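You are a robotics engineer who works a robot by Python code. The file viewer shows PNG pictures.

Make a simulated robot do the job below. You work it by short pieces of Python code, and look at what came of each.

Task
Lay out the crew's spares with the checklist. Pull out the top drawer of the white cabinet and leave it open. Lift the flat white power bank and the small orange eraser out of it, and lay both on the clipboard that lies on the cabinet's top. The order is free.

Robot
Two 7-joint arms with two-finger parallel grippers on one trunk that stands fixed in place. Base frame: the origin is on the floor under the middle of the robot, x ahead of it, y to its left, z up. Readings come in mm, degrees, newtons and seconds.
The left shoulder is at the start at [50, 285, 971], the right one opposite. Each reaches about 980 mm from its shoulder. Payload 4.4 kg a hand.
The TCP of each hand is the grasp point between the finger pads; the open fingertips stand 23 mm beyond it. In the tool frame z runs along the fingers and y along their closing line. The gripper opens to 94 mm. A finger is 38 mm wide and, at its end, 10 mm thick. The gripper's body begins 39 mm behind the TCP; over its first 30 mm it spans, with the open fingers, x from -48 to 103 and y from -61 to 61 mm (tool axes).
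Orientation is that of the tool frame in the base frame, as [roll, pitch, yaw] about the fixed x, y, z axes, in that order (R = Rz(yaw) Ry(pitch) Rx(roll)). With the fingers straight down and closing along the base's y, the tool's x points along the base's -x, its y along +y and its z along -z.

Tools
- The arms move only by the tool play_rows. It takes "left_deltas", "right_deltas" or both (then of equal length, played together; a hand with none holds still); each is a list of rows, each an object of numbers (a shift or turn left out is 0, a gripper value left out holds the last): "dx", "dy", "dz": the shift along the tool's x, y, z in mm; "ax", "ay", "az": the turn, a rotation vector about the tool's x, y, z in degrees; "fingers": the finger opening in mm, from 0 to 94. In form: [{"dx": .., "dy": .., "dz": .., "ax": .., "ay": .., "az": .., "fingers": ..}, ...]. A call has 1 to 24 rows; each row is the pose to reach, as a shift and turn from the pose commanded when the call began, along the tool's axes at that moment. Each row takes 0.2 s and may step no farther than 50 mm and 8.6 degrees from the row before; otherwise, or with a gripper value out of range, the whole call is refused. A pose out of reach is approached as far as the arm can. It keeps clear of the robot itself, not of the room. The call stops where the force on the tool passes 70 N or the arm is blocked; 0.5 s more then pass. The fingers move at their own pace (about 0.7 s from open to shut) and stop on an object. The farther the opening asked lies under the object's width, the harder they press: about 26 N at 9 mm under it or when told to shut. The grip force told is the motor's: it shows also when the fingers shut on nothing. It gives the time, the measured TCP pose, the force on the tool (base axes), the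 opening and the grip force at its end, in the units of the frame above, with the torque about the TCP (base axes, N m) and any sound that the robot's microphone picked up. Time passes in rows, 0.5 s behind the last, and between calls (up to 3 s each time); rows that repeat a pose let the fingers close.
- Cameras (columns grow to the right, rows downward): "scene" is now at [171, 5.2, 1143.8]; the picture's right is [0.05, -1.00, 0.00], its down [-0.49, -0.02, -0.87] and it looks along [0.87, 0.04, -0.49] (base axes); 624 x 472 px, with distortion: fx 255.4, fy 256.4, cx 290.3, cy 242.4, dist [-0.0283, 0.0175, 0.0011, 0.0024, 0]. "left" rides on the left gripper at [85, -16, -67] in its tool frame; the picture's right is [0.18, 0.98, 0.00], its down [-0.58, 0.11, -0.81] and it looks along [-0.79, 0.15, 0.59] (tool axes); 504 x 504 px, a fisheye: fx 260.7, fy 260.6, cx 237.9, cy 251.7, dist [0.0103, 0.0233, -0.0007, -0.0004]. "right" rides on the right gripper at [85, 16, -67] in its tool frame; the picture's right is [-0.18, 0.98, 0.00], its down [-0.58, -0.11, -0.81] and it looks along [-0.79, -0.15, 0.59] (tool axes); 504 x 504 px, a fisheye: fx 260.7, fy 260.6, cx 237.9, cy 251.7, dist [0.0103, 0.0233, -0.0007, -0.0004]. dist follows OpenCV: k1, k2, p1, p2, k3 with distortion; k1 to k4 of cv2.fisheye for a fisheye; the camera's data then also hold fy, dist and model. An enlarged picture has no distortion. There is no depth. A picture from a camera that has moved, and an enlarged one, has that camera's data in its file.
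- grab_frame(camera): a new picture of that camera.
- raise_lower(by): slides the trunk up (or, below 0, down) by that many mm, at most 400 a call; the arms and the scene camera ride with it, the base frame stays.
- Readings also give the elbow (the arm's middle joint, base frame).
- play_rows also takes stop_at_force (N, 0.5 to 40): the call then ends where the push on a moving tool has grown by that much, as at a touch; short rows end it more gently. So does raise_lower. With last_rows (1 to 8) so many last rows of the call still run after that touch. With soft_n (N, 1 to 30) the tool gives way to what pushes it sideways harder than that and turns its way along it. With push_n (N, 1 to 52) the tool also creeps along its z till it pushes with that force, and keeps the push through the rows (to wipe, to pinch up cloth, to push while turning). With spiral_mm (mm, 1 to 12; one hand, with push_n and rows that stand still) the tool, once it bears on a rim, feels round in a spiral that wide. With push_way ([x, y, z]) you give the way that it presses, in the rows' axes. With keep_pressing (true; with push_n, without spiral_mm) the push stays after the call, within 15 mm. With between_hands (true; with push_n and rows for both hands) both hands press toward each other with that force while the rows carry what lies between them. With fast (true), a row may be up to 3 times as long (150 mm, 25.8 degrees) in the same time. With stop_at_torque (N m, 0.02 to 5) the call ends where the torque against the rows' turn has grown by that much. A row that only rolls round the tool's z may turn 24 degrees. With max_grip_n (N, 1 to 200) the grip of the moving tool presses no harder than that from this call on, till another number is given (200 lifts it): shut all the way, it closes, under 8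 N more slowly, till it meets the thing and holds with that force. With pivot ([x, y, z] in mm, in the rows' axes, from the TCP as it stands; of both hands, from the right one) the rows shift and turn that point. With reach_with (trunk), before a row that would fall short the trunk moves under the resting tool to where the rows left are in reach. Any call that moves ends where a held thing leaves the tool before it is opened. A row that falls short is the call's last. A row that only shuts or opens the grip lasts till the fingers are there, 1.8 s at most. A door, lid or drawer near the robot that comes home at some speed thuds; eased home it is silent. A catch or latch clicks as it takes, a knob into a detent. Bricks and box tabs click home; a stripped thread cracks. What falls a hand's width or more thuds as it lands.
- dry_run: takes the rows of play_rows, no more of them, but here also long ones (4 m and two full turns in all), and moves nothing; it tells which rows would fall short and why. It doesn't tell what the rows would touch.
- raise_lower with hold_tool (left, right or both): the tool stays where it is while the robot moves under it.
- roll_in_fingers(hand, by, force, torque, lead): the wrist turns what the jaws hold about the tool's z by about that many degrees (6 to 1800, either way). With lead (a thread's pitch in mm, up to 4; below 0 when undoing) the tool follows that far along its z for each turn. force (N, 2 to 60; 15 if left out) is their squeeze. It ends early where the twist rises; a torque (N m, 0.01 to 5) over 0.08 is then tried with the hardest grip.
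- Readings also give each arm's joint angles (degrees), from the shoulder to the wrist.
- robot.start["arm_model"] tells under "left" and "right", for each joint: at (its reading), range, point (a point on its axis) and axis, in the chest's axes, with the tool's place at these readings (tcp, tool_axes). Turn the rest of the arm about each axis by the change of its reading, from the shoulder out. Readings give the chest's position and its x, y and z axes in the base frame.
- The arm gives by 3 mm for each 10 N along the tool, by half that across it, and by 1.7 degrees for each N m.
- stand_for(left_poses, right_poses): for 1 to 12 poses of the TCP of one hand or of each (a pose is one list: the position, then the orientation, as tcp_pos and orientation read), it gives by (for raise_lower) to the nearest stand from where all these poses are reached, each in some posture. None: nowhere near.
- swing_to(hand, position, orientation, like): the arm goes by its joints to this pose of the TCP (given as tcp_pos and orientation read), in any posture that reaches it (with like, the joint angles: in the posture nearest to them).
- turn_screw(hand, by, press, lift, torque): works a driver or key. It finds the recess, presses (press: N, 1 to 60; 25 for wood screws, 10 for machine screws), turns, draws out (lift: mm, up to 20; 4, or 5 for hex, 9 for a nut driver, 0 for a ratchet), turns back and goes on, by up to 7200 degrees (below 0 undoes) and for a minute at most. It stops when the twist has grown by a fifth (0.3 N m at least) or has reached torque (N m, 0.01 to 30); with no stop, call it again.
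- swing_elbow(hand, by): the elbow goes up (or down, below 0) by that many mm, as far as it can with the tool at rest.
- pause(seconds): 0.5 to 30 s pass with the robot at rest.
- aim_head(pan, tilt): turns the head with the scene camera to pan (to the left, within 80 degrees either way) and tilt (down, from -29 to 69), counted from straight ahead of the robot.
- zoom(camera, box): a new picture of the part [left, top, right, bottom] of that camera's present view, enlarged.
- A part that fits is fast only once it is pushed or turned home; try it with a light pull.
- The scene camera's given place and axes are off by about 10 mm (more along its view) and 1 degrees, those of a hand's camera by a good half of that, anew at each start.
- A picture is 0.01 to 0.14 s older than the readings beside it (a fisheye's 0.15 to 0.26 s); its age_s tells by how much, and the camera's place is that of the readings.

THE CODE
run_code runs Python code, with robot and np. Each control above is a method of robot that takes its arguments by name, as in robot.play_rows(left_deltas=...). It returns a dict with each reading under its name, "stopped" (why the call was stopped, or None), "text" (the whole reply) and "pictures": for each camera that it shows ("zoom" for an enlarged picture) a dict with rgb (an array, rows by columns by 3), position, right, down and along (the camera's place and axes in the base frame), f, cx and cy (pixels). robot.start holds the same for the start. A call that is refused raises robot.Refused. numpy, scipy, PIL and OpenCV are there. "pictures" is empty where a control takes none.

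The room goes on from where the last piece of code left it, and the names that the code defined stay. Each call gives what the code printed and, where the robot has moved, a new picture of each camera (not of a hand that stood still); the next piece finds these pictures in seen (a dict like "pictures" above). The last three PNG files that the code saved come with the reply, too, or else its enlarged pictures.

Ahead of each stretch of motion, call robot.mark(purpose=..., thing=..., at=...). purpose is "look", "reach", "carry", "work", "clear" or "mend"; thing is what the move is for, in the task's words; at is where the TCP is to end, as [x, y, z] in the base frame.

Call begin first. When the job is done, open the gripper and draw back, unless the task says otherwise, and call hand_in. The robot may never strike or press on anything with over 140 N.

Request:
begin()

```text
The code runs in /workdir/runs/start0.
t: 0.0
left_tcp_pos: [696.9, 115.6, 1120.3]
left_orientation: [180.0, -0.1, 180.0]
left_wrist_force: [-0.5, 0.4, -0.6]
left_moment: [-0.01, 0.01, -0.01]
left_grip_width: 94.1
left_grip_force: 0.1
left_joint angles: [109.0, 13.7, -76.2, 57.2, -83.4, 115.1, -132.8]
left_elbow: [440.5, 366.2, 1108.2]
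right_tcp_pos: [546.0, -451.4, 1010.3]
right_orientation: [-179.9, -0.1, 180.0]
right_wrist_force: [0.2, 0.8, 0.9]
right_moment: [0.04, 0.02, 0.0]
right_grip_width: 94.0
right_grip_force: 0.0
right_joint angles: [96.2, 64.2, -69.5, 99.6, -82.4, 115.2, -142.4]
right_elbow: [249.5, -659.4, 995.5]
trunk travel left (down, up): [-50.0, 513.0]
chest position: [0.2, 0.1, 970.9]
chest axes: [[1.0, 0.0, 0.0], [0.0, 1.0, 0.0], [0.0, 0.0, 1.0]]
head pan, tilt: [2.9, 29.6]
at 0 s; pictures: scene, right, left
```

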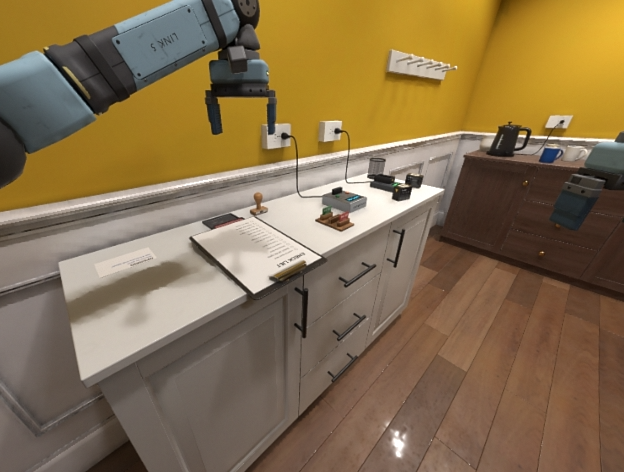

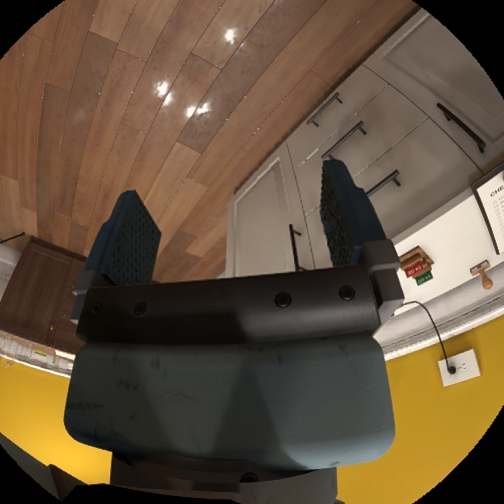

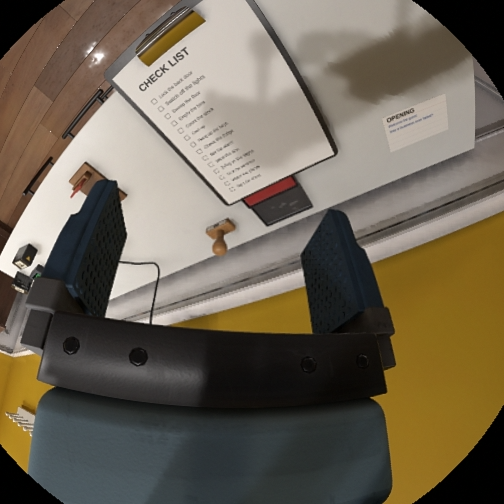

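```python
import cv2, json
from PIL import Image
st=robot.start
print(st.keys())
for k,v in st['pictures'].items():
    print(k,{a:b for a,b in v.items() if a!='rgb'})
print(st['arm_model'])
z1=robot.zoom(camera='scene',box=[270,200,430,360])
z2=robot.zoom(camera='scene',box=[175,170,345,320])
z3=robot.zoom(camera='right',box=[290,60,504,274])
for z in (z1,z2,z3): print({a:(b if a!='rgb' else b.shape) for a,b in z['pictures']['zoom'].items()})
```

```text
dict_keys(['stopped', 'text', 't', 'left_tcp_pos', 'left_orientation', 'left_wrist_force', 'left_moment', 'left_grip_width', 'left_grip_force', 'left_joint angles', 'left_elbow', 'right_tcp_pos', 'right_orientation', 'right_wrist_force', 'right_moment', 'right_grip_width', 'right_grip_force', 'right_joint angles', 'right_elbow', 'trunk travel left (down, up)', 'chest position', 'chest axes', 'head pan, tilt', 'pictures', 'arm_model'])
scene {'position': array([ 171. ,    5.2, 1143.8]), 'right': array([ 0.0503, -0.9987,  0.    ]), 'down': array([-0.494 , -0.0249, -0.8691]), 'along': array([ 0.868 ,  0.0437, -0.4946]), 'f': 255.4, 'cx': 290.3, 'cy': 242.4, 'fy': 256.4, 'dist': array([-0.0283,  0.0175,  0.0011,  0.0024,  0.    ]), 'model': 'radial', 'age_s': 0.05}
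right {'position': array([ 462.1, -434.4, 1076.3]), 'right': array([1.848e-01, 9.828e-01, 3.000e-04]), 'down': array([ 0.5806, -0.1094,  0.8068]), 'along': array([ 0.7929, -0.1489, -0.5909]), 'f': 260.7, 'cx': 237.9, 'cy': 251.7, 'fy': 260.6, 'dist': array([ 0.0103,  0.0233, -0.0007, -0.0004]), 'model': 'fisheye', 'age_s': 0.232}
left {'position': array([ 612.3,   97.7, 1187.3]), 'right': array([-1.846e-01,  9.828e-01, -7.000e-04]), 'down': array([0.5819, 0.1099, 0.8058]), 'along': array([ 0.792 ,  0.1483, -0.5922]), 'f': 260.7, 'cx': 237.9, 'cy': 251.7, 'fy': 260.6, 'dist': array([ 0.0103,  0.0233, -0.0007, -0.0004]), 'model': 'fisheye', 'age_s': 0.179}
{'left': {'at': [109.04, 13.73, -76.24, 57.2, -83.4, 115.09, -132.77], 'range': [[-66.0, 170.0], [-23.0, 147.0], [-147.0, 147.0], [2.0, 144.0], [-164.0, 164.0], [-115.0, 115.0], [-172.0, 172.0]], 'point': [[50.0, 209.4, 0.0], [50.0, 285.0, 0.0], [165.7, 314.9, 39.9], [438.5, 365.8, 139.1], [531.2, 294.9, 195.5], [698.5, 114.2, 310.8], [698.5, 114.2, 255.8]], 'axis': [[0.0, -1.0, 0.0], [-0.3263, 0.0, 0.9453], [-0.9183, -0.2373, -0.317], [0.3703, -0.2311, -0.8997], [-0.6154, 0.6645, -0.4239], [0.7338, 0.6794, -0.0002], [0.0002, 0.0001, 1.0]], 'slides': [False, False, False, False, False, False, False], 'tcp': [698.5, 114.2, 148.8], 'tool_axes': [[-1.0, -0.0004, 0.0002], [-0.0004, 1.0, -0.0001], [-0.0002, -0.0001, -1.0]]}, 'right': {'at': [96.16, 64.2, -69.47, 99.61, -82.43, 115.16, -142.4], 'range': [[-66.0, 170.0], [-23.0, 147.0], [-147.0, 147.0], [2.0, 144.0], [-164.0, 164.0], [-115.0, 115.0], [-172.0, 172.0]], 'point': [[50.0, -209.4, 0.0], [50.0, -285.0, 0.0], [104.5, -398.4, 5.9], [247.7, -655.0, 28.4], [350.7, -600.7, 85.2], [545.8, -450.5, 200.9], [545.8, -450.5, 145.9]], 'axis': [[0.0, -1.0, 0.0], [0.1072, 0.0, -0.9942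], [0.4327, -0.9003, 0.0467], [-0.4144, -0.1527, 0.8972], [0.7172, 0.5521, 0.4252], [-0.61, 0.7924, -0.0001], [0.0001, 0.0, -1.0]], 'slides': [False, False, False, False, False, False, False], 'tcp': [545.8, -450.5, 38.9], 'tool_axes': [[-1.0, 0.0002, -0.0001], [0.0002, 1.0, 0.0], [0.0001, 0.0, -1.0]]}}
{'position': array([ 171. ,    5.2, 1143.8]), 'right': array([ 0.0503, -0.9987,  0.    ]), 'down': array([-0.494 , -0.0249, -0.8691]), 'along': array([ 0.868 ,  0.0437, -0.4946]), 'f': 750.7, 'cx': 136.0, 'cy': 125.0, 'age_s': 0.05, 'rgb': (471, 624, 3)}
{'position': array([ 171. ,    5.2, 1143.8]), 'right': array([ 0.0503, -0.9987,  0.    ]), 'down': array([-0.494 , -0.0249, -0.8691]), 'along': array([ 0.868 ,  0.0437, -0.4946]), 'f': 798.3, 'cx': 408.6, 'cy': 227.7, 'age_s': 0.05, 'rgb': (471, 624, 3)}
{'position': array([ 462.1, -434.4, 1076.3]), 'right': array([1.848e-01, 9.828e-01, 3.000e-04]), 'down': array([ 0.5806, -0.1094,  0.8068]), 'along': array([ 0.7929, -0.1489, -0.5909]), 'f': 221.8, 'cx': 28.2, 'cy': 475.4, 'age_s': 0.232, 'rgb': (504, 504, 3)}
at 0 s; pictures: 002_zoom.png, 003_zoom.png, 004_zoom.png
```

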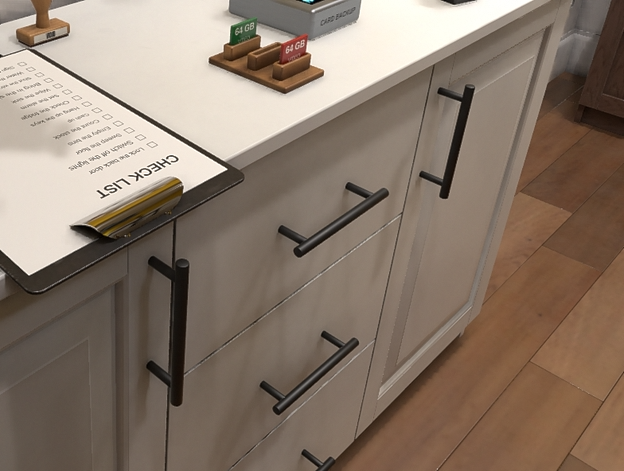

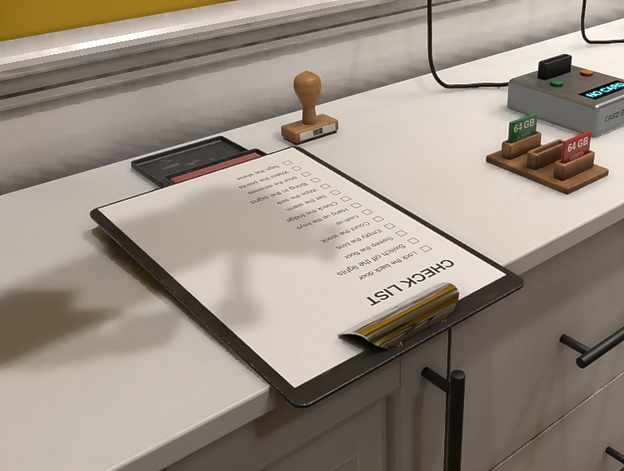

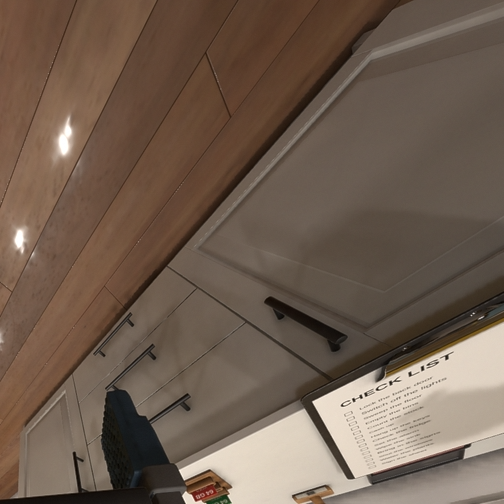

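```python
from scipy.spatial.transform import Rotation as Rot
np.set_printoptions(precision=3,suppress=True)
def ray(p,u,v):
    K=np.array([[p['f'],0,p['cx']],[0,p.get('fy',p['f']),p['cy']],[0,0,1.]])
    pt=np.array([[[u,v]]],float)
    m=p.get('model')
    if m=='fisheye': x,y=cv2.fisheye.undistortPoints(pt,K,np.array(p['dist']))[0,0]
    elif m=='radial': x,y=cv2.undistortPoints(pt,K,np.array(p['dist']))[0,0]
    else: x,y=(u-K[0,2])/K[0,0],(v-K[1,2])/K[1,1]
    d=x*np.array(p['right'])+y*np.array(p['down'])+np.array(p['along'])
    return np.array(p['position'],float),d/np.linalg.norm(d)
def proj(p,X):
    X=np.atleast_2d(np.array(X,float))-p['position']
    c=np.stack([X@p['right'],X@p['down'],X@p['along']],1)
    K=np.array([[p['f'],0,p['cx']],[0,p.get('fy',p['f']),p['cy']],[0,0,1.]])
    m=p.get('model')
    if m=='fisheye': return cv2.fisheye.projectPoints(c[:,None,:],np.zeros(3),np.zeros(3),K,np.array(p['dist']))[0][:,0]
    return cv2.projectPoints(c,np.zeros(3),np.zeros(3),K,np.array(p['dist']) if m=='radial' else None)[0][:,0]
def tri(*obs):
    A=np.zeros((3,3));b=np.zeros(3);rs=[ray(*o) for o in obs]
    for o,d in rs:
        M=np.eye(3)-np.outer(d,d);A+=M;b+=M@o
    X=np.linalg.solve(A,b)
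    return X,[float(np.linalg.norm(np.cross(X-o,d))) for o,d in rs]
def onz(p,u,v,z):
    o,d=ray(p,u,v);return o+d*(z-o[2])/d[2]
def onplane(p,u,v,P,n):
    o,d=ray(p,u,v);return o+d*((P-o)@n)/(d@n)
def Z(cam,box): return robot.zoom(camera=cam,box=box)['pictures']['zoom']
S0=st['pictures']
Z1,Z2,Z3=[z['pictures']['zoom'] for z in (z1,z2,z3)]
Z4=Z('right',[300,85,420,205])
Z5=Z('left',[80,0,350,270])
Z6=Z('right',[404,85,504,185])
```

```text
at 0 s; pictures: 005_zoom.png, 006_zoom.png, 007_zoom.png
```

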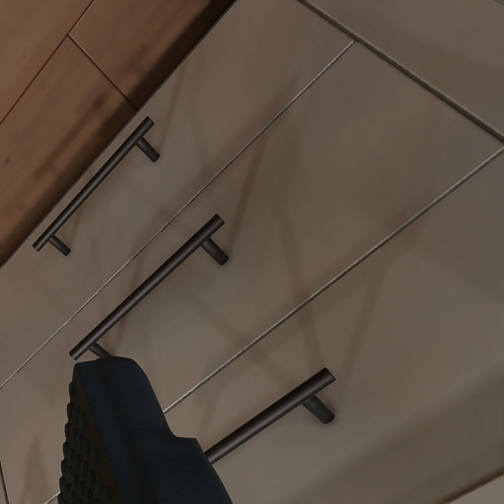

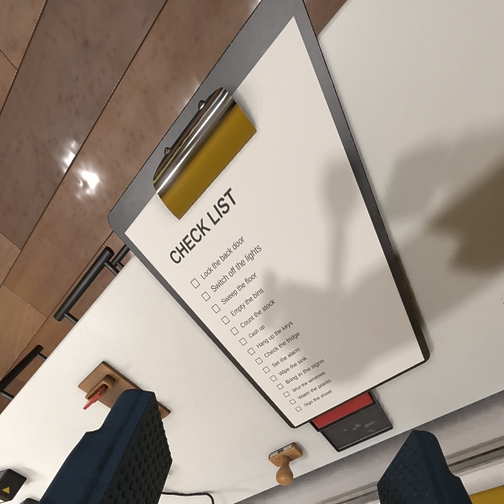

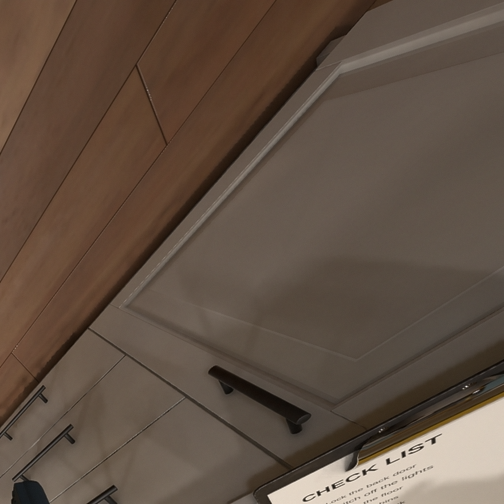

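```python
print('top handle left end',tri((Z1,298,252),(Z4,331,375),(Z5,107,252)))
print('top handle left end',tri((Z1,298,252),(Z4,331,375)))
print('top handle right end',tri((Z1,386,192),(Z5,57,317)))
print('top left post base',tri((Z1,281,230),(Z4,329,418)))
print('mid handle left end',tri((Z1,277,410),(Z4,221,219)))
print('mid handle right end',tri((Z1,356,341),(Z4,73,355)))
print('mid left post base',tri((Z1,263,385),(Z4,224,261)))
print('drawer1/2 left corner',tri((Z1,170,380),(Z4,504,146)))
print('paper TL(clip side, toward right)',tri((Z2,506,274),(Z5,125,233),(Z3,312,401)))
print('paper TR',tri((Z2,295,387),(Z5,293,16)))
print('paper BR',tri((Z2,99,209),(Z5,424,359)))
print('paper BL',tri((Z2,293,147),(Z5,290,428),(Z3,354,476)))
print('stamp top',tri((Z2,307,82),(Z5,285,478)))
print('door handle top',tri((Z1,181,263),(Z6,307,417)))
print('door handle bot',tri((Z1,177,403),(Z6,211,370)))
print('card base corner',tri((Z2,567,194),(Z5,104,361)),tri((Z2,608,174),(Z5,76,387)))
print('cab rear left corner',tri((S0['scene'],59,262),(S0['left'],474,148)))
```

```text
top handle left end (array([ 806.945, -146.41 ,  649.269]), [19.205144703343088, 3.8402365247162042, 19.532358629321056])
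top handle left end (array([ 816.079, -134.778,  631.476]), [6.601468648674027, 6.601468648673906])
top handle right end (array([ 930.612, -270.326,  640.584]), [18.157164030493277, 18.157164030493238])
top left post base (array([ 856.617, -121.47 ,  630.363]), [7.416060027404393, 7.416060027404255])
mid handle left end (array([ 814.58 , -133.503,  386.276]), [8.073721337060832, 8.073721337060963])
mid handle right end (array([ 936.922, -255.209,  383.539]), [7.464529978701698, 7.464529978701629])
mid left post base (array([ 856.112, -120.247,  384.313]), [9.374056185999608, 9.374056185999576])
drawer1/2 left corner (array([738.881,  -1.441, 510.902]), [3.9695358403644723, 3.969535840364279])
paper TL(clip side, toward right) (array([736.346, -58.248, 790.556]), [14.220815790352468, 13.813048132802667, 2.4560739325295984])
paper TR (array([584.062,  93.173, 784.079]), [9.75877835324527, 9.758778353245235])
paper BR (array([819.428, 323.485, 784.764]), [6.92668653991545, 6.926686539915537])
paper BL (array([954.451, 154.734, 806.266]), [17.565876841252972, 22.004609117656916, 5.608936114215825])
stamp top (array([1092.181,  160.535,  822.738]), [14.466173638709387, 14.466173638709542])
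door handle top (array([685.499,  -7.032, 718.47 ]), [4.932465594032799, 4.9324655940329025])
door handle bot (array([687.368,  -7.303, 540.78 ]), [6.834762413891933, 6.834762413891932])
card base corner (array([ 901.087, -132.03 ,  783.784]), [17.015845474488348, 17.015845474488412]) (array([ 948.621, -182.433,  789.039]), [21.121947365424017, 21.121947365423882])
cab rear left corner (array([697.608, 650.005, 765.246]), [2.3608560119728077, 2.360856011972735])
at 0 s; pictures: none, as the robot has not moved
```

```python
Z7=Z('scene',[190,70,295,150])
Z8=Z('scene',[520,160,624,240])
Z9=Z('scene',[230,215,335,300])
```

```text
at 0 s; pictures: 008_zoom.png, 009_zoom.png, 010_zoom.png
```

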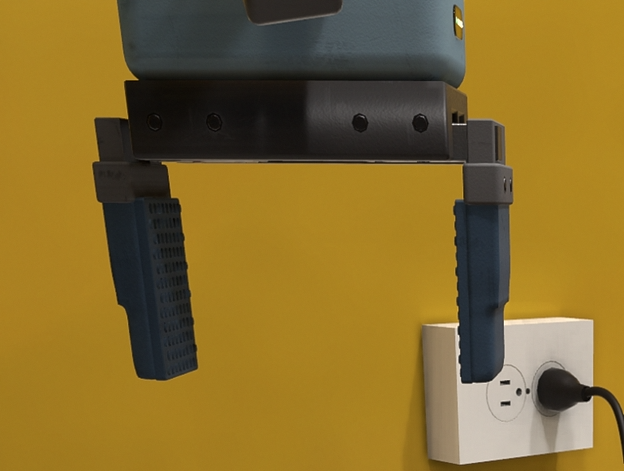

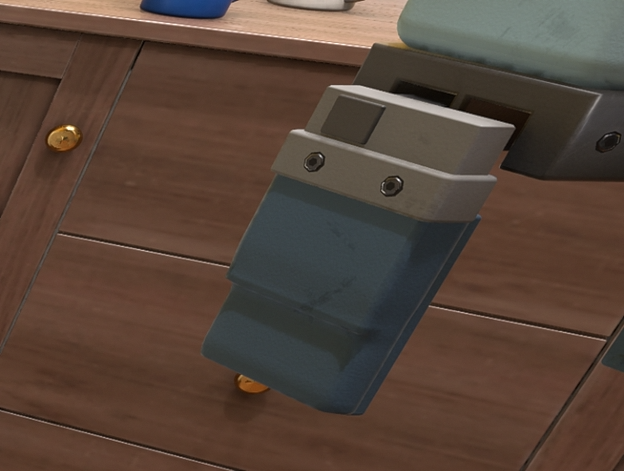

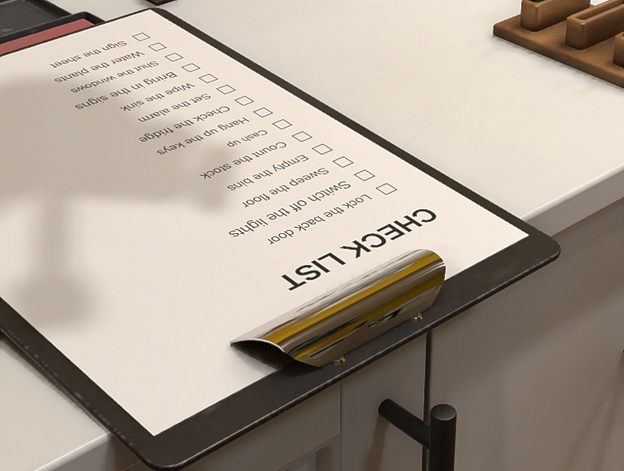

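```python
Z10=Z('scene',[40,220,260,400])
Z11=Z('left',[340,20,504,184])
Z12=Z('right',[390,160,504,400])
```

```text
at 0 s; pictures: 011_zoom.png, 012_zoom.png, 013_zoom.png
```

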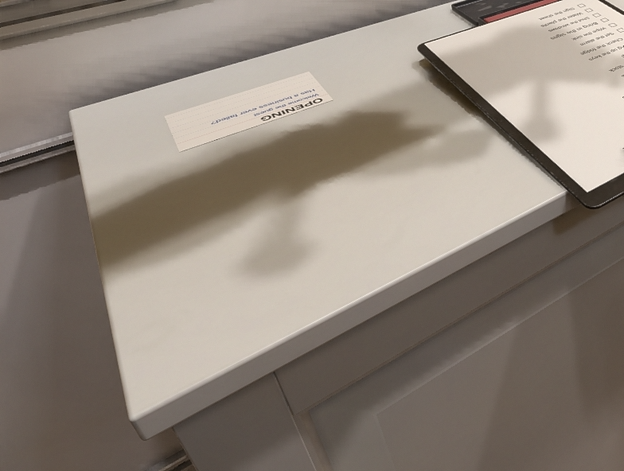

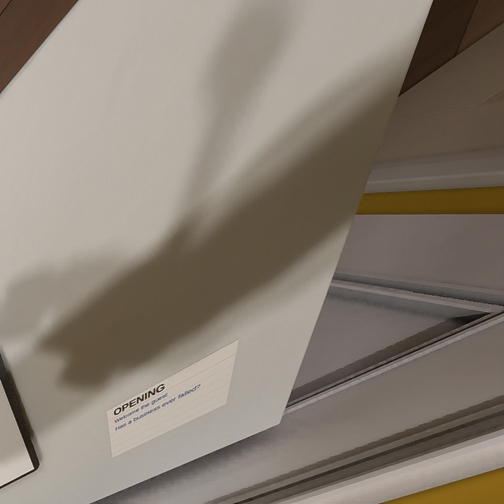

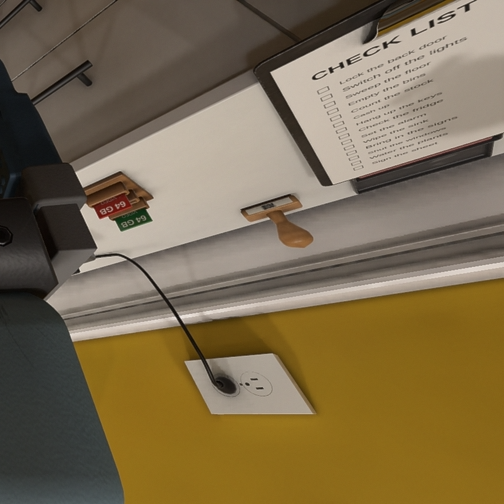

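```python
from scipy.optimize import least_squares
for p in (Z1,Z2,Z7,Z8,Z9,Z10,S0['scene']): p['cam']='scene'
for p in (Z3,Z4,Z6,Z12,S0['right']): p['cam']='right'
for p in (Z5,Z11,S0['left']): p['cam']='left'
CAL={c:np.zeros(6) for c in ('scene','left','right')}
def cor(p,c=None):
    if c is None: c=CAL[p['cam']]
    Rm=np.stack([p['right'],p['down'],p['along']],1)
    q=dict(p); q['position']=p['position']+Rm@c[:3]
    R2=Rm@Rot.from_rotvec(np.radians(c[3:])).as_matrix()
    q['right'],q['down'],q['along']=R2.T
    return q
OBS={
'h1L':[(Z1,298,252),(Z4,331,374),(Z5,107,251)],
'h1R':[(Z1,385,192),(Z5,57,318)],
'p1L':[(Z1,281,230),(Z4,329,418)],
'h2L':[(Z1,277,410),(Z4,221,219)],
'h2R':[(Z1,356,341),(Z4,73,356)],
'p2L':[(Z1,263,385),(Z4,224,261)],
'pTL':[(Z9,529,236),(Z5,125,233),(Z12,270,72)],
'pTR':[(Z9,154,436),(Z5,293,16)],
'pBR':[(Z2,99,209),(Z5,424,359)],
'pBL':[(Z9,150,9),(Z5,290,428),(Z12,332,183)],
'box1':[(Z9,386,189),(Z5,195,284),(Z12,323,90)],
'boxN':[(Z9,141,37),(Z5,298,409),(Z12,358,167)],
'stamp':[(Z2,307,83),(Z5,285,478)],
'dT':[(Z1,181,263),(Z6,307,417)],
'dB':[(Z1,177,403),(Z6,211,370)],
'rearL':[(Z10,69,110),(Z11,279,423)],
'n1':[(Z10,333,99),(Z11,107,408)],
'n2':[(Z10,308,71),(Z11,112,458)],
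'n3':[(Z10,164,116),(Z11,226,407)],
'n4':[(Z10,180,152),(Z11,238,339)],
'sock':[(Z7,518,392),(Z12,247,384)],
'red':[(Z2,577,144),(Z12,113,208)],
'green':[(Z2,523,126),(Z12,134,221)],
}
KNOWN=[(Z7,182,376,[696.9,162.6,1097.3],4),(Z7,461,383,[682,68.6,1097.3],4),(Z8,278,390,[546,-394.4,987.3],10)]
def BA(OBS,KNOWN,extra=None):
    names=list(OBS)
    X0=np.concatenate([CAL[c] for c in ('scene','left','right')]+[tri(*[(cor(p),u,v) for p,u,v in OBS[n]])[0] for n in names])
    def res(x):
        C=dict(zip(('scene','left','right'),x[:18].reshape(3,6)))
        P=dict(zip(names,x[18:].reshape(-1,3)))
        r=[C['scene']/[6,6,10,.7,.7,.7],C['left']/[3.5,3.5,5,.4,.4,.4],C['right']/[3.5,3.5,5,.4,.4,.4]]
        for n in names:
            for p,u,v in OBS[n]:
                r.append((proj(cor(p,C[p['cam']]),P[n])[0]-[u,v])/p.get('sig',1.5))
        for p,u,v,X,s in KNOWN: r.append((proj(cor(p,C[p['cam']]),X)[0]-[u,v])/s)
        if extra: r.append(np.array(extra(P)))
        return np.concatenate(r)
    s=least_squares(res,X0,loss='soft_l1')
    for c,v in zip(('scene','left','right'),s.x[:18].reshape(3,6)): CAL[c]=v
    return dict(zip(names,s.x[18:].reshape(-1,3))),s
def ex(P):
    return [P['h1L'][2]-P['h1R'][2],P['h1L'][2]-P['p1L'][2],P['h2L'][2]-P['h2R'][2],P['h2L'][2]-P['p2L'][2],
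      *(P['h1L']-P['h2L'])[:2],*(P['h1R']-P['h2R'])[:2],*(P['dT']-P['dB'])[:2],
      *[P[k][2]-P['rearL'][2] for k in ('n1','n2','n3','n4')]]
P,s=BA(OBS,KNOWN,ex)
print(CAL,s.cost); print(s.fun)
for k,v in P.items(): print(k,v)
```

```text
{'scene': array([ 1.661, -4.557,  2.141,  1.232,  0.415,  0.033]), 'left': array([ 7.919, -2.18 ,  5.719,  0.213,  0.761,  0.205]), 'right': array([-0.02 ,  5.21 , -6.677, -0.131,  0.017,  0.058])} 14.948526523226263
[ 0.277 -0.759  0.214  1.76   0.593  0.047  2.263 -0.623  1.144  0.532
  1.901  0.513 -0.006  1.489 -1.335 -0.328  0.042  0.146  0.26   0.085
  0.262  0.198  1.289 -0.555 -0.348  0.201 -0.252 -0.276  0.131 -0.631
  0.039 -0.242  0.065  0.029 -0.518  0.089 -0.065  0.2   -0.069  0.453
 -0.171 -0.839 -0.224 -0.512 -0.057  0.13  -0.343  0.348  0.119 -0.091
  0.031 -0.003  0.059 -0.002 -0.161 -0.042 -0.25  -0.068  0.319  0.106
  3.221 -0.337  0.018  0.685  0.106  0.051  0.086  0.163  0.093 -0.047
  0.092  0.057  0.136  0.179  0.062 -0.024 -0.162  0.032 -0.269  0.034
  0.332 -0.032 -0.384  0.691 -0.313  0.163  0.752 -0.664  0.153  0.115
  0.233  0.179  0.007  1.064 -0.063  0.465  0.071  0.009  0.107  0.033
 -0.416 -0.853 -0.584 -0.726 -0.008 -0.245  0.014 -0.121  0.009 -0.104
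  0.014 -0.26   0.017  0.162  0.047  0.229  0.001  0.012  0.003  0.018
  0.171  0.046 -0.517  0.021  0.043 -0.692 -0.126  0.157  0.063  0.028
  0.141 -0.45   0.17  -0.058 -0.665  0.67   0.362 -0.011 -0.18  -0.137]
h1L [ 809.494 -140.025  656.601]
h1R [ 927.962 -258.01   656.727]
p1L [ 849.519 -127.187  656.444]
h2L [ 809.353 -139.575  420.377]
h2R [ 927.792 -257.953  420.314]
p2L [ 849.192 -126.653  420.348]
pTL [738.391 -53.096 799.362]
pTR [587.552  96.473 800.401]
pBR [796.65  306.52  821.847]
pBL [951.5   159.248 819.743]
box1 [770.171  14.114 804.456]
boxN [913.834 158.243 818.223]
stamp [1037.8    155.445  861.799]
dT [683.556 -14.087 738.73 ]
dB [684.222 -14.756 567.87 ]
rearL [685.728 614.539 799.045]
n1 [714.391 370.372 799.407]
n2 [771.681 427.168 799.034]
n3 [682.657 518.984 798.864]
n4 [626.54  461.668 798.907]
sock [1217.534   98.136 1040.027]
red [ 935.245 -135.13   836.062]
green [985.127 -84.638 835.461]
at 0 s; pictures: none, as the robot has not moved
```

```python
E=np.array([1,-1,0])/2**.5; N=np.array([1,1,0])/2**.5; UP=np.array([0,0,1.])
def W(a,b,z): return a*E+b*N+z*UP
def C(p): p=np.array(p,float); return np.array([p@E,p@N,p[2]])
LAST=dict(st)
def upd(r):
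    for k,v in r.items():
        if k!='pictures': LAST[k]=v
    return r
def pose(h): return np.array(LAST[h+'_tcp_pos'],float),Rot.from_euler('xyz',LAST[h+'_orientation'],degrees=True)
def row(p0,R0,p,R,f=None):
    d=R0.inv().apply(np.array(p)-p0); a=np.degrees((R0.inv()*R).as_rotvec())
    r=dict(dx=d[0],dy=d[1],dz=d[2],ax=a[0],ay=a[1],az=a[2]); r={k:float(v) for k,v in r.items()}
    if f is not None: r['fingers']=float(f)
    return r
def Rxz(x,z):
    z=np.array(z,float);z/=np.linalg.norm(z);x=np.array(x,float);x=x-z*(x@z);x/=np.linalg.norm(x)
    return Rot.from_matrix(np.stack([x,np.cross(z,x),z],1))
def eul(R): return [float(v) for v in R.as_euler('xyz',degrees=True)]
for k,v in P.items(): print(k,C(v))
sc=cor(Z1)
for nm,uv in dict(dTL=(176,218),dBL=(170,380),dBR=(402,214),dTR=(434,65)).items(): print(nm,C(onplane(sc,*uv,W(0,510,0),N)))
print('top edge',C(onz(sc,229,160,798)),C(onz(sc,520,0,798)),C(onz(cor(Z10),131,420,798)))
p0,R0=pose('right')
for th in (0,15,25):
    Rg=Rxz(-E,N*np.cos(np.radians(th))-UP*np.sin(np.radians(th)))
    rows=[row(p0,R0,W(755,b,657),Rg) for b in (380,473,300,200,120)]
    print(th,robot.dry_run(right_deltas=rows)['text'])
```

```text
h1L [671.411 473.386 656.601]
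h1R [838.609 473.727 656.727]
p1L [690.635 510.766 656.444]
h2L [670.994 473.605 420.377]
h2R [838.448 473.648 420.314]
p2L [690.026 510.912 420.348]
pTL [559.666 484.577 799.362]
pTR [347.246 483.679 800.401]
pBR [346.574 780.059 821.847]
pBL [560.207 785.417 819.743]
box1 [534.613 554.573 804.456]
boxN [534.284 758.073 818.223]
stamp [623.919 843.752 861.799]
dT [493.308 473.387 738.73 ]
dB [494.252 473.384 567.87 ]
rearL [ 50.338 919.427 799.045]
n1 [243.258 767.043 799.407]
n2 [243.607 847.714 799.034]
n3 [115.734 849.689 798.864]
n4 [116.582 769.479 798.907]
sock [ 791.534  930.319 1040.027]
red [756.87  565.767 836.062]
green [756.438 636.742 835.461]
dTL [522.992 510.    751.924]
dBL [522.408 510.    549.361]
dBR [978.056 510.    540.671]
dTR [980.673 510.    766.304]
top edge [574.757 496.148 798.   ] [1212.201  510.245  798.   ] [ 51.288 497.13  798.   ]
0 right hand would fall short: row 2, 3 (row 2: joint 7 at its end (1 is at the shoulder); short by 77.0 mm and 0.0 degrees; another posture of the arm reaches the last pose; with reach_with the robot looks for a place from which the rows are in reach)
15 every row is in reach
25 every row is in reach
at 0 s; pictures: scene
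```

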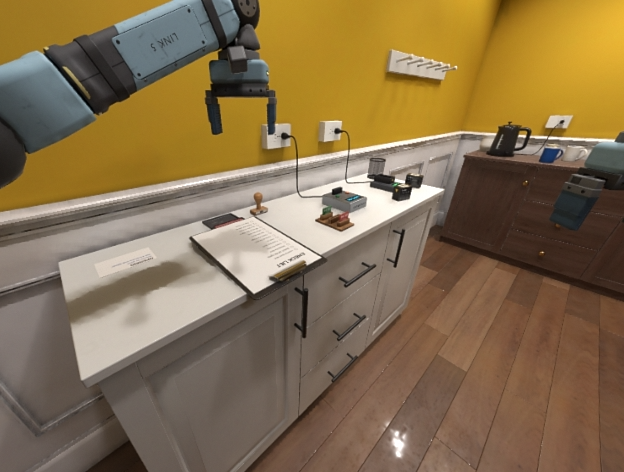

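```python
from scipy.spatial.transform import Slerp
from scipy.interpolate import PchipInterpolator, CubicSpline
AM=st['arm_model']
def fk(h,q,chest=None):
    m=AM[h]; Rm=np.eye(3); t=np.zeros(3); pts=[]
    if chest is None: chest=np.array(LAST['chest position'])
    for i in range(7):
        p=np.array(m['point'][i]); a=np.array(m['axis'][i]); a=a/np.linalg.norm(a)
        pts.append(Rm@p+t+chest)
        Ri=Rot.from_rotvec(a*np.radians(q[i]-m['at'][i])).as_matrix()
        t=t+Rm@(p-Ri@p); Rm=Rm@Ri
    return Rm@np.array(m['tcp'])+t+chest, Rot.from_matrix(Rm@np.array(m['tool_axes']).T), np.array(pts)
def ik(h,p,R,q0,chest=None):
    rg=np.array(AM[h]['range']); q0=np.clip(q0,rg[:,0]+.01,rg[:,1]-.01)
    def f(q):
        a,b,_=fk(h,q,chest); return np.r_[a-p,np.degrees((R.inv()*b).as_rotvec())*3,(q-q0)*0.01]
    s=least_squares(f,q0,bounds=(rg[:,0],rg[:,1])); return s.x,np.linalg.norm(s.fun[:6])
def path(h,wps,mm=42,deg=7.5,start=None,ease=True):
    """smooth path through waypoints (p,R,fingers) -> list of poses"""
    p0,R0=start or pose(h); f0=LAST[h+'_grip_width']
    ps=[p0]+[np.array(w[0],float) for w in wps]; Rs=[R0]+[w[1] for w in wps]
    usef=any(w[2] is not None for w in wps); fs=[f0]
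    for w in wps: fs.append(fs[-1] if w[2] is None else w[2])
    T=np.r_[0,np.cumsum([max(np.linalg.norm(ps[i+1]-ps[i])/mm,np.degrees((Rs[i].inv()*Rs[i+1]).magnitude())/deg,1e-3) for i in range(len(wps))])]
    sp=PchipInterpolator(T,np.array([C(p) for p in ps])); sl=Slerp(T,Rot.concatenate(Rs))
    tt=np.linspace(0,T[-1],600); pp=sp(tt); rr=sl(tt)
    ds=np.maximum(np.linalg.norm(np.diff(pp,axis=0),axis=1)/mm,np.degrees((rr[:-1].inv()*rr[1:]).magnitude())/deg)
    S=np.r_[0,np.cumsum(ds)]; L=S[-1]
    if ease and L>1.5:
        n=int(np.ceil(L+1.1)); w=np.ones(n); w[0]=.5; w[-1]=.4
    else: n=int(np.ceil(L)); w=np.ones(n)
    ts=np.clip(np.interp(np.cumsum(w)/w.sum()*L,S,tt),0,T[-1])
    return [(W(*sp(t)),sl(t),float(np.clip(np.interp(t,T,fs),0,94)) if usef else None) for t in ts]
def rows_of(h,poses,start=None):
    p0,R0=start or pose(h); return [row(p0,R0,*q) for q in poses]
def show(r,h='right'):
    upd(r); print('stopped',r['stopped'],'t',r['t'])
    print(h,'tcp',r[h+'_tcp_pos'],'cab',C(r[h+'_tcp_pos']),'ori',r[h+'_orientation'],'F',r[h+'_wrist_force'],'M',r[h+'_moment'],'grip',r[h+'_grip_width'],r[h+'_grip_force'],'q',r[h+'_joint angles'],'elbow',r[h+'_elbow'])
    for k in r:
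        if k not in st and k!='pictures': print(k,r[k])
def sim(h,poses,chest=None,every=1,q=None):
    if q is None: q=np.array(LAST[h+'_joint angles'])
    for i,(p,R,f) in enumerate(poses):
        q,e=ik(h,p,R,q,chest); pts=fk(h,q,chest)[2]
        if i%every==0 or i==len(poses)-1: print(i,C(p).round(),q.round(),round(e,1),'elb',C(pts[3]).round(),'wr',C(pts[5]).round())
    return q
th=np.radians(20); zg=N*np.cos(th)-UP*np.sin(th); Rg=Rxz(-E,zg)
H=W(755,473.5,657)
pre=path('right',[(H-zg*75,Rg,50)])
print(len(pre)); sim('right',pre+[(W(755,b,657),Rg,None) for b in (473,400,300,200,120)])
print(robot.dry_run(right_deltas=rows_of('right',pre+[(W(755,b,657),Rg,None) for b in (473,400,300,200,120)]))['text'])
```

```text
13
0 [707.  81. 997.] [  95.   64.  -69.   99.  -82.  111. -141.] 0.0 elb [ 640. -285.  994.] wr [ 711.   74. 1158.]
1 [712. 109. 969.] [  91.   63.  -69.   98.  -82.  104. -138.] 0.0 elb [ 642. -278.  982.] wr [ 720.   86. 1129.]
2 [716. 138. 941.] [  88.   62.  -69.   97.  -82.   96. -135.] 0.0 elb [ 644. -272.  969.] wr [ 729.   98. 1098.]
3 [720. 166. 914.] [  84.   61.  -69.   96.  -82.   87. -133.] 0.0 elb [ 646. -264.  955.] wr [ 737.  110. 1065.]
4 [724. 194. 886.] [  80.   60.  -69.   95.  -82.   79. -131.] 0.0 elb [ 647. -255.  940.] wr [ 743.  123. 1031.]
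5 [728. 222. 859.] [  77.   58.  -68.   93.  -83.   71. -129.] 0.0 elb [ 647. -244.  923.] wr [748. 137. 995.]
6 [732. 250. 831.] [  73.   56.  -68.   91.  -83.   63. -128.] 0.0 elb [ 647. -232.  904.] wr [753. 151. 958.]
7 [737. 279. 804.] [  69.   53.  -67.   88.  -83.   55. -128.] 0.0 elb [ 645. -217.  884.] wr [755. 166. 919.]
8 [741. 307. 776.] [  66.   50.  -66.   85.  -83.   47. -128.] 0.0 elb [ 642. -200.  862.] wr [757. 183. 879.]
9 [745. 335. 749.] [  62.   46.  -65.   81.  -82.   40. -129.] 0.0 elb [ 635. -180.  838.] wr [758. 201. 838.]
10 [749. 363. 721.] [  59.   42.  -63.   76.  -80.   33. -132.] 0.0 elb [ 625. -157.  810.] wr [757. 221. 797.]
11 [753. 392. 694.] [  55.   37.  -59.   70.  -76.   28. -138.] 0.0 elb [ 609. -130.  779.] wr [756. 242. 755.]
12 [755. 403. 683.] [  53.   34.  -56.   67.  -74.   26. -141.] 0.0 elb [ 601. -118.  766.] wr [755. 251. 738.]
13 [755. 473. 657.] [  56.   22.  -54.   51.  -72.   29. -151.] 0.0 elb [574. -34. 757.] wr [755. 321. 712.]
14 [755. 400. 657.] [  51.   33.  -55.   65.  -72.   27. -146.] 0.0 elb [ 592. -116.  751.] wr [755. 248. 712.]
15 [755. 300. 657.] [  43.   45.  -51.   79.  -69.   26. -146.] 0.0 elb [ 594. -217.  755.] wr [755. 148. 712.]
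16 [755. 200. 657.] [  31.   56.  -43.   88.  -61.   27. -153.] 0.0 elb [ 577. -307.  768.] wr [755.  48. 712.]
17 [755. 120. 657.] [  18.   63.  -32.   93.  -51.   29. -163.] 0.0 elb [ 554. -371.  786.] wr [755. -32. 712.]
every row is in reach
at 0 s; pictures: scene
```

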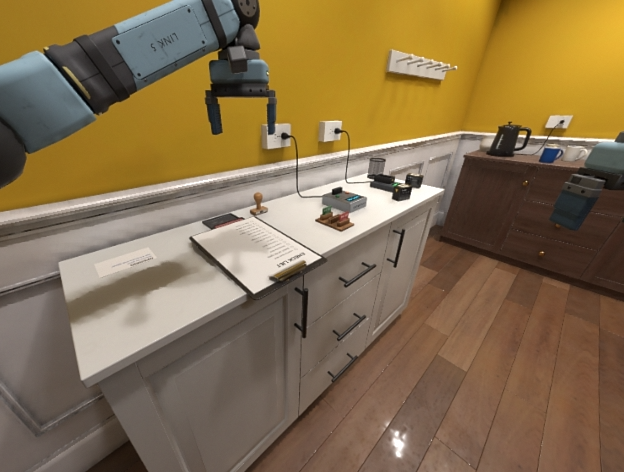

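```python
robot.mark(purpose='reach',thing='handle of the top drawer',at=[float(v) for v in H])
r=robot.play_rows(right_deltas=rows_of('right',pre)); show(r)
```

```text
stopped None t 3.1
right tcp [819.9, -248.5, 682.7] cab [755.473 404.041 682.7  ] ori [109.7, 0.0, 135.2] F [0.2, -0.9, -0.4] M [0.03, 0.02, 0.01] grip 50.8 0.1 q [54.7, 34.8, -59.7, 66.8, -70.1, 25.0, -143.2] elbow [347.5, -507.7, 776.1]
right joints allow a turn about the tool's z of [360.0, -30.0]
at 3 s; pictures: scene, right
```

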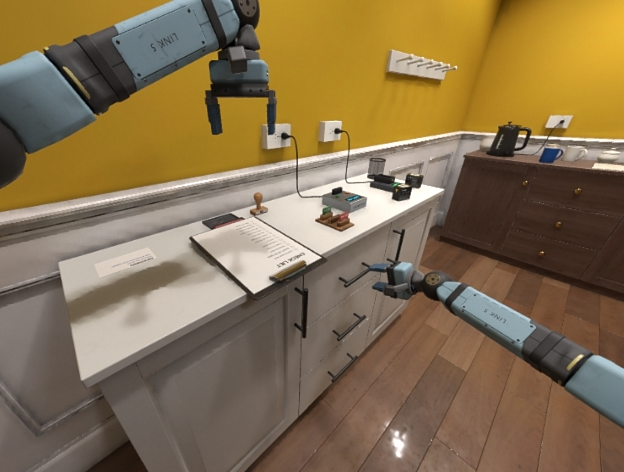

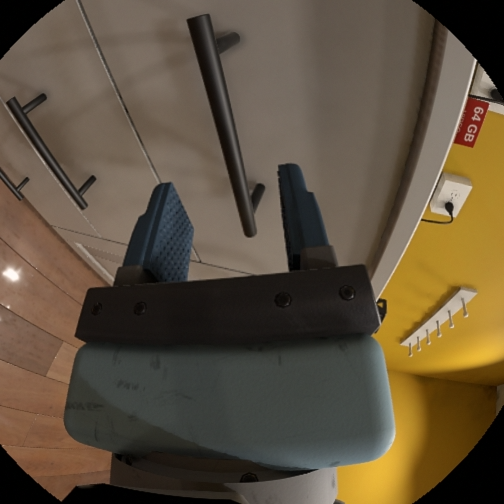

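```python
def keep():
    d={}
    for k,v in seen.items():
        d[k]=dict(v); d[k]['cam']=k; d[k]['sig']=1.0
    return d
def Z(cam,box):
    p=robot.zoom(camera=cam,box=box)['pictures']['zoom']; p['cam']=cam; return p
S1=keep(); R1=S1['right']
print(proj(cor(R1),[P[k] for k in ('h1L','h1R','p1L','h2L','h2R','p2L','red','sock')]))
OBS['h1L'].append((R1,199,19)); OBS['h1R'].append((R1,250,233)); OBS['p1L'].append((R1,236,39))
OBS['h2L'].append((R1,11,101)); OBS['h2R'].append((R1,84,206)); OBS['p2L'].append((R1,44,96)); OBS['red'].append((R1,474,122))
P,s=BA(OBS,KNOWN,ex)
print(CAL,s.cost)
for k,v in P.items(): print(k,C(v))
Z13=Z('scene',[330,240,434,320])
print(proj(cor(Z13),[pose('right')[0]+pose('right')[1].apply([x,y,23]) for y in (25.4,-25.4) for x in (15,-15)]))
```

```text
[[203.894  14.17 ]
 [254.553 229.664]
 [236.614  36.096]
 [  8.581  99.111]
 [ 84.678 207.254]
 [ 42.426  95.608]
 [470.817 121.529]
 [494.735  78.688]]
{'scene': array([ 0.828, -5.163,  1.178,  1.096,  0.491,  0.109]), 'left': array([ 8.213, -2.488,  5.637,  0.228,  0.713,  0.258]), 'right': array([ 0.348,  5.425, -8.142, -0.179, -0.149, -0.157])} 22.20100769431997
h1L [672.399 473.554 653.238]
h1R [841.065 472.525 652.935]
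p1L [691.716 511.734 654.085]
h2L [672.477 473.926 415.96 ]
h2R [840.339 473.102 415.861]
p2L [691.347 511.964 415.949]
pTL [559.555 484.191 798.227]
pTR [346.655 483.608 799.805]
pBR [346.447 780.384 820.999]
pBL [560.509 785.47  818.346]
box1 [534.562 554.359 803.251]
boxN [534.493 758.16  816.802]
stamp [625.304 845.009 859.838]
dT [493.294 473.362 737.15 ]
dB [494.299 473.397 565.174]
rearL [ 49.994 920.223 798.56 ]
n1 [242.934 767.315 798.908]
n2 [243.393 847.939 798.523]
n3 [115.366 850.285 798.382]
n4 [116.083 770.051 798.437]
sock [ 790.41   927.469 1038.766]
red [754.367 562.17  836.932]
green [756.221 635.718 834.414]
[[245.7   179.903]
 [276.394 157.993]
 [260.42  268.337]
 [290.342 244.795]]
at 3 s; pictures: 022_zoom.png
```

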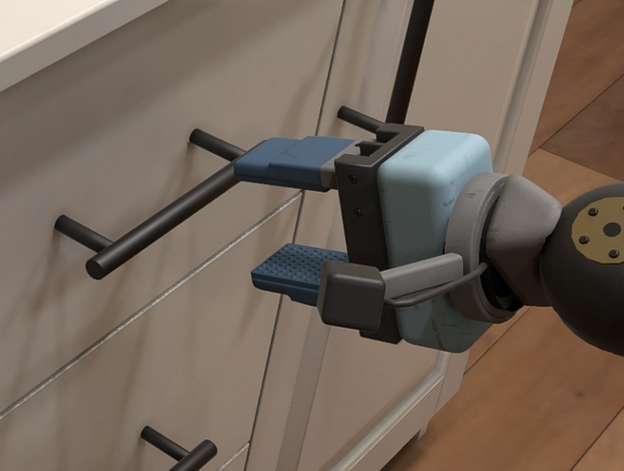

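```python
H=W(756,473,653.3); G=H-zg*2
ps=path('right',[(G,Rg,38)],mm=25)
rows=rows_of('right',ps+[(G,Rg,0)])
r=robot.play_rows(right_deltas=rows); show(r)
```

```text
stopped None t 5.1
right tcp [869.3, -199.8, 657.2] cab [755.968 473.408 657.2  ] ori [110.0, 0.0, 135.0] F [4.3, 1.4, 6.0] M [0.12, 0.07, 0.16] grip 11.8 25.9 q [56.6, 22.9, -56.6, 51.2, -68.3, 27.3, -152.2] elbow [380.8, -431.5, 762.3]
right joints allow a turn about the tool's z of [360.0, -20.0]
at 5 s; pictures: scene, right
```

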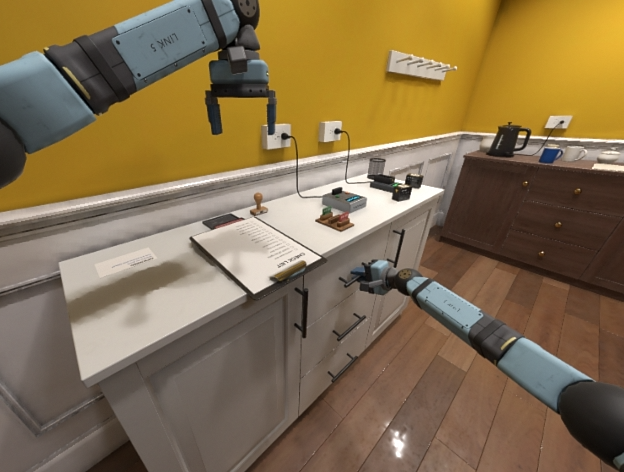

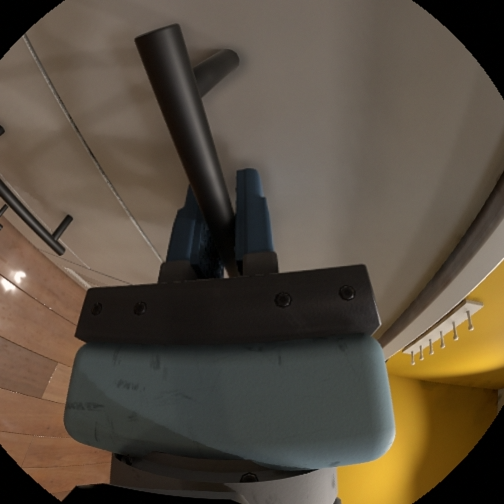

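```python
p0,R0=pose('right')
robot.mark(purpose='work',thing='top drawer',at=[float(v) for v in p0-N*220])
steps=np.array([4,9,14,18,20,20,20,20,20,20,18,15,11,7,4.]); d=np.cumsum(steps); print(d[-1])
rows=[row(p0,R0,p0-N*x+UP*2.5,R0) for x in d]
r=robot.play_rows(right_deltas=rows,soft_n=6); show(r); print(r['text'])
```

```text
220.0
stopped None t 8.5
right tcp [712.8, -355.1, 656.9] cab [755.119 252.932 656.9  ] ori [110.1, -0.1, 134.9] F [5.0, 0.7, -0.8] M [0.1, 0.21, -0.39] grip 11.8 26.5 q [39.3, 51.4, -50.2, 83.9, -63.8, 24.9, -149.8] elbow [234.3, -604.7, 765.9]
right joints allow a turn about the tool's z of [360.0, -30.0]
t: 8.5
left_tcp_pos: [698.9, 113.6, 1119.8]
left_orientation: [180.0, -0.1, 180.0]
left_wrist_force: [-0.4, 0.4, -0.4]
left_moment: [0.01, 0.03, 0.02]
left_grip_width: 94.1
left_grip_force: 0.0
left_joint angles: [109.0, 13.7, -76.2, 57.2, -83.4, 115.1, -132.8]
left_elbow: [438.7, 367.4, 1109.8]
right_tcp_pos: [712.8, -355.1, 656.9]
right_orientation: [110.1, -0.1, 134.9]
right_wrist_force: [5.0, 0.7, -0.8]
right_moment: [0.1, 0.21, -0.39]
right_grip_width: 11.8
right_grip_force: 26.5
right_joint angles: [39.3, 51.4, -50.2, 83.9, -63.8, 24.9, -149.8]
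right_elbow: [234.3, -604.7, 765.9]
right joints allow a turn about the tool's z of: [360.0, -30.0]
trunk travel left (down, up): [-50.0, 513.0]
chest position: [0.4, 0.1, 971.1]
chest axes: [[1.0, 0.0, -0.0002], [0.0, 1.0, -0.0001], [0.0002, 0.0001, 1.0]]
head pan, tilt: [2.9, 29.6]
at 9 s; pictures: scene, right
```

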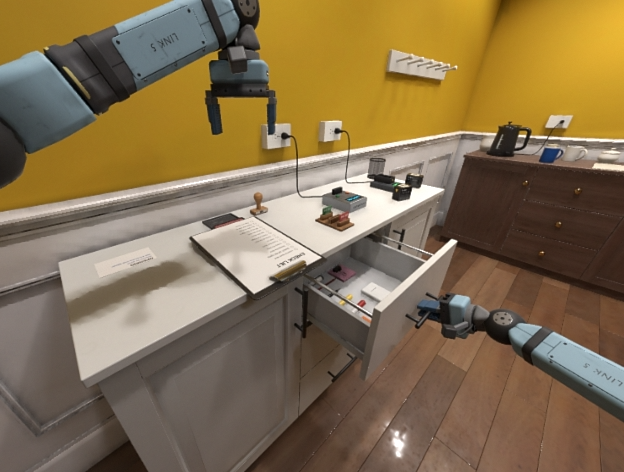

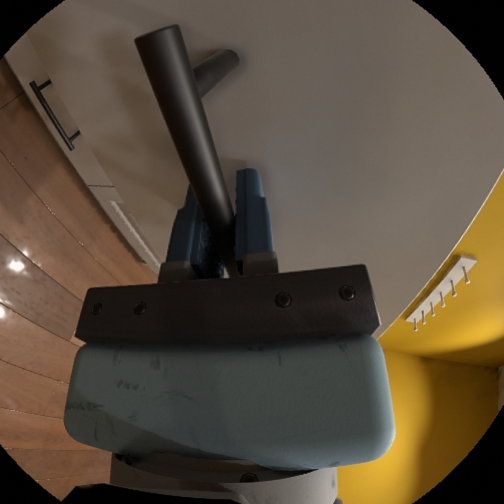

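```python
S2=keep()
Z14=Z('scene',[290,225,465,385])
Z15=Z('scene',[305,250,409,328])
```

```text
at 9 s; pictures: 027_zoom.png, 028_zoom.png
```

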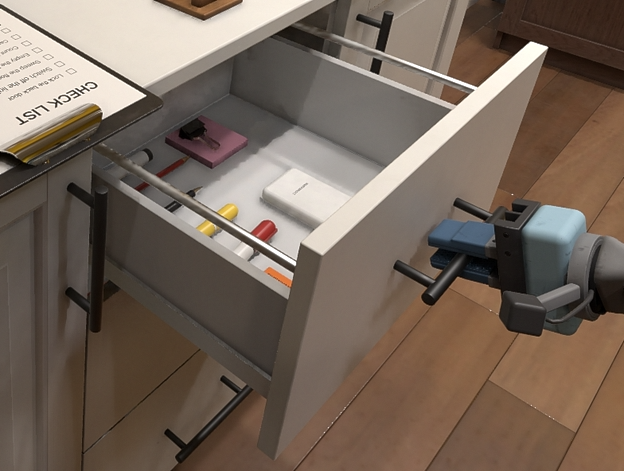

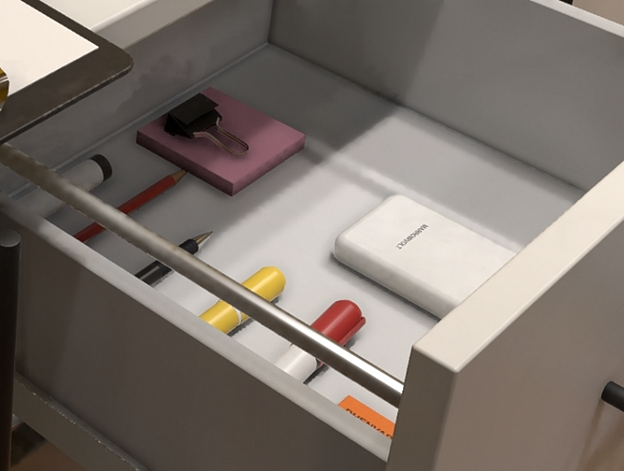

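```python
c=cor(Z15); c14=cor(Z14)
for z in (555,570,585,600):
    print('z',z)
    for nm,uv,dz in [('back right floor corner',(269,42),0),('right wall foot',(404,107),0),('pb top back-left',(333,238),14),('pb top back-right',(397,191),14),('pb left edge',(462,305),14),('eraser corner',(349,396),11),('red tip',(350,308),9),('yellow tip',(275,274),9),('pink near',(233,195),0)]:
        print('  ',nm,C(onz(c,*uv,z+dz)))
for nm,uv in dict(TL=(321,255),TR=(548,47),BL=(275,460)).items(): print(nm,C(onplane(c14,*uv,W(0,291,0),N)))
print(C(onz(c14,301,243,770)),C(onz(c14,532,42,770)))
```

```text
z 555
   back right floor corner [964.961 654.216 555.   ]
   right wall foot [963.325 540.547 555.   ]
   pb top back-left [790.037 484.07  569.   ]
   pb top back-right [858.379 483.371 569.   ]
   pb left edge [793.234 401.67  569.   ]
   eraser corner [689.219 406.35  566.   ]
   red tip [750.129 445.372 564.   ]
   yellow tip [743.013 491.171 564.   ]
   pink near [795.871 559.767 555.   ]
z 570
   back right floor corner [943.592 640.876 570.   ]
   right wall foot [941.997 530.082 570.   ]
   pb top back-left [772.684 474.815 584.   ]
   pb top back-right [839.255 474.135 584.   ]
   pb left edge [775.798 394.551 584.   ]
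   eraser corner [674.555 399.146 581.   ]
   red tip [733.95 437.19 579.  ]
   yellow tip [727.017 481.814 579.   ]
   pink near [778.78  548.815 570.   ]
z 585
   back right floor corner [922.223 627.535 585.   ]
   right wall foot [920.67  519.618 585.   ]
   pb top back-left [755.331 465.561 599.   ]
   pb top back-right [820.131 464.898 599.   ]
   pb left edge [758.362 387.432 599.   ]
   eraser corner [659.89  391.943 596.   ]
   red tip [717.771 429.009 594.   ]
   yellow tip [711.02  472.456 594.   ]
   pink near [761.689 537.864 585.   ]
z 600
   back right floor corner [900.855 614.195 600.   ]
   right wall foot [899.343 509.153 600.   ]
   pb top back-left [737.978 456.306 614.   ]
   pb top back-right [801.007 455.662 614.   ]
   pb left edge [740.927 380.312 614.   ]
   eraser corner [645.225 384.74  611.   ]
   red tip [701.591 420.828 609.   ]
   yellow tip [695.024 463.098 609.   ]
   pink near [744.598 526.913 600.   ]
TL [527.951 291.    768.836]
TR [995.017 291.    766.954]
BL [530.385 291.    531.871]
[527.    306.531 770.   ] [987.826 305.363 770.   ]
at 9 s; pictures: none, as the robot has not moved
```

```python
p0,R0=pose('right')
robot.mark(purpose='work',thing='top drawer',at=[float(v) for v in p0-N*85])
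rows=[row(p0,R0,p0-N*x,R0) for x in np.arange(5,86,5)]
r=robot.play_rows(right_deltas=rows,soft_n=6,stop_at_force=12); show(r)
```

```text
stopped None t 12.3
right tcp [651.3, -415.5, 658.3] cab [754.342 166.736 658.3  ] ori [110.1, -0.1, 134.9] F [5.9, 1.5, 1.9] M [0.03, 0.04, 0.44] grip 11.8 26.2 q [27.7, 59.6, -40.9, 90.5, -55.5, 26.8, -157.7] elbow [165.7, -640.6, 778.9]
right joints allow a turn about the tool's z of [360.0, -20.0]
at 12 s; pictures: scene, right
```

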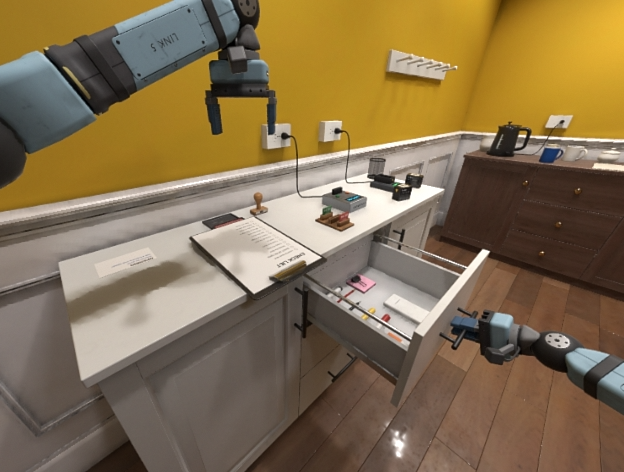

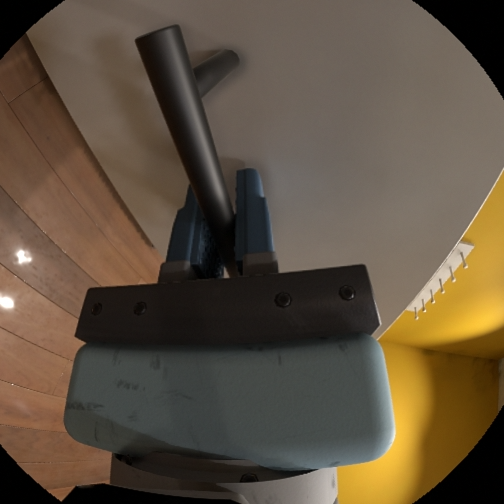

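```python
S3=keep()
Z16=Z('scene',[290,225,500,410])
Z17=Z('scene',[345,272,449,350])
```

```text
at 12 s; pictures: 031_zoom.png, 032_zoom.png
```

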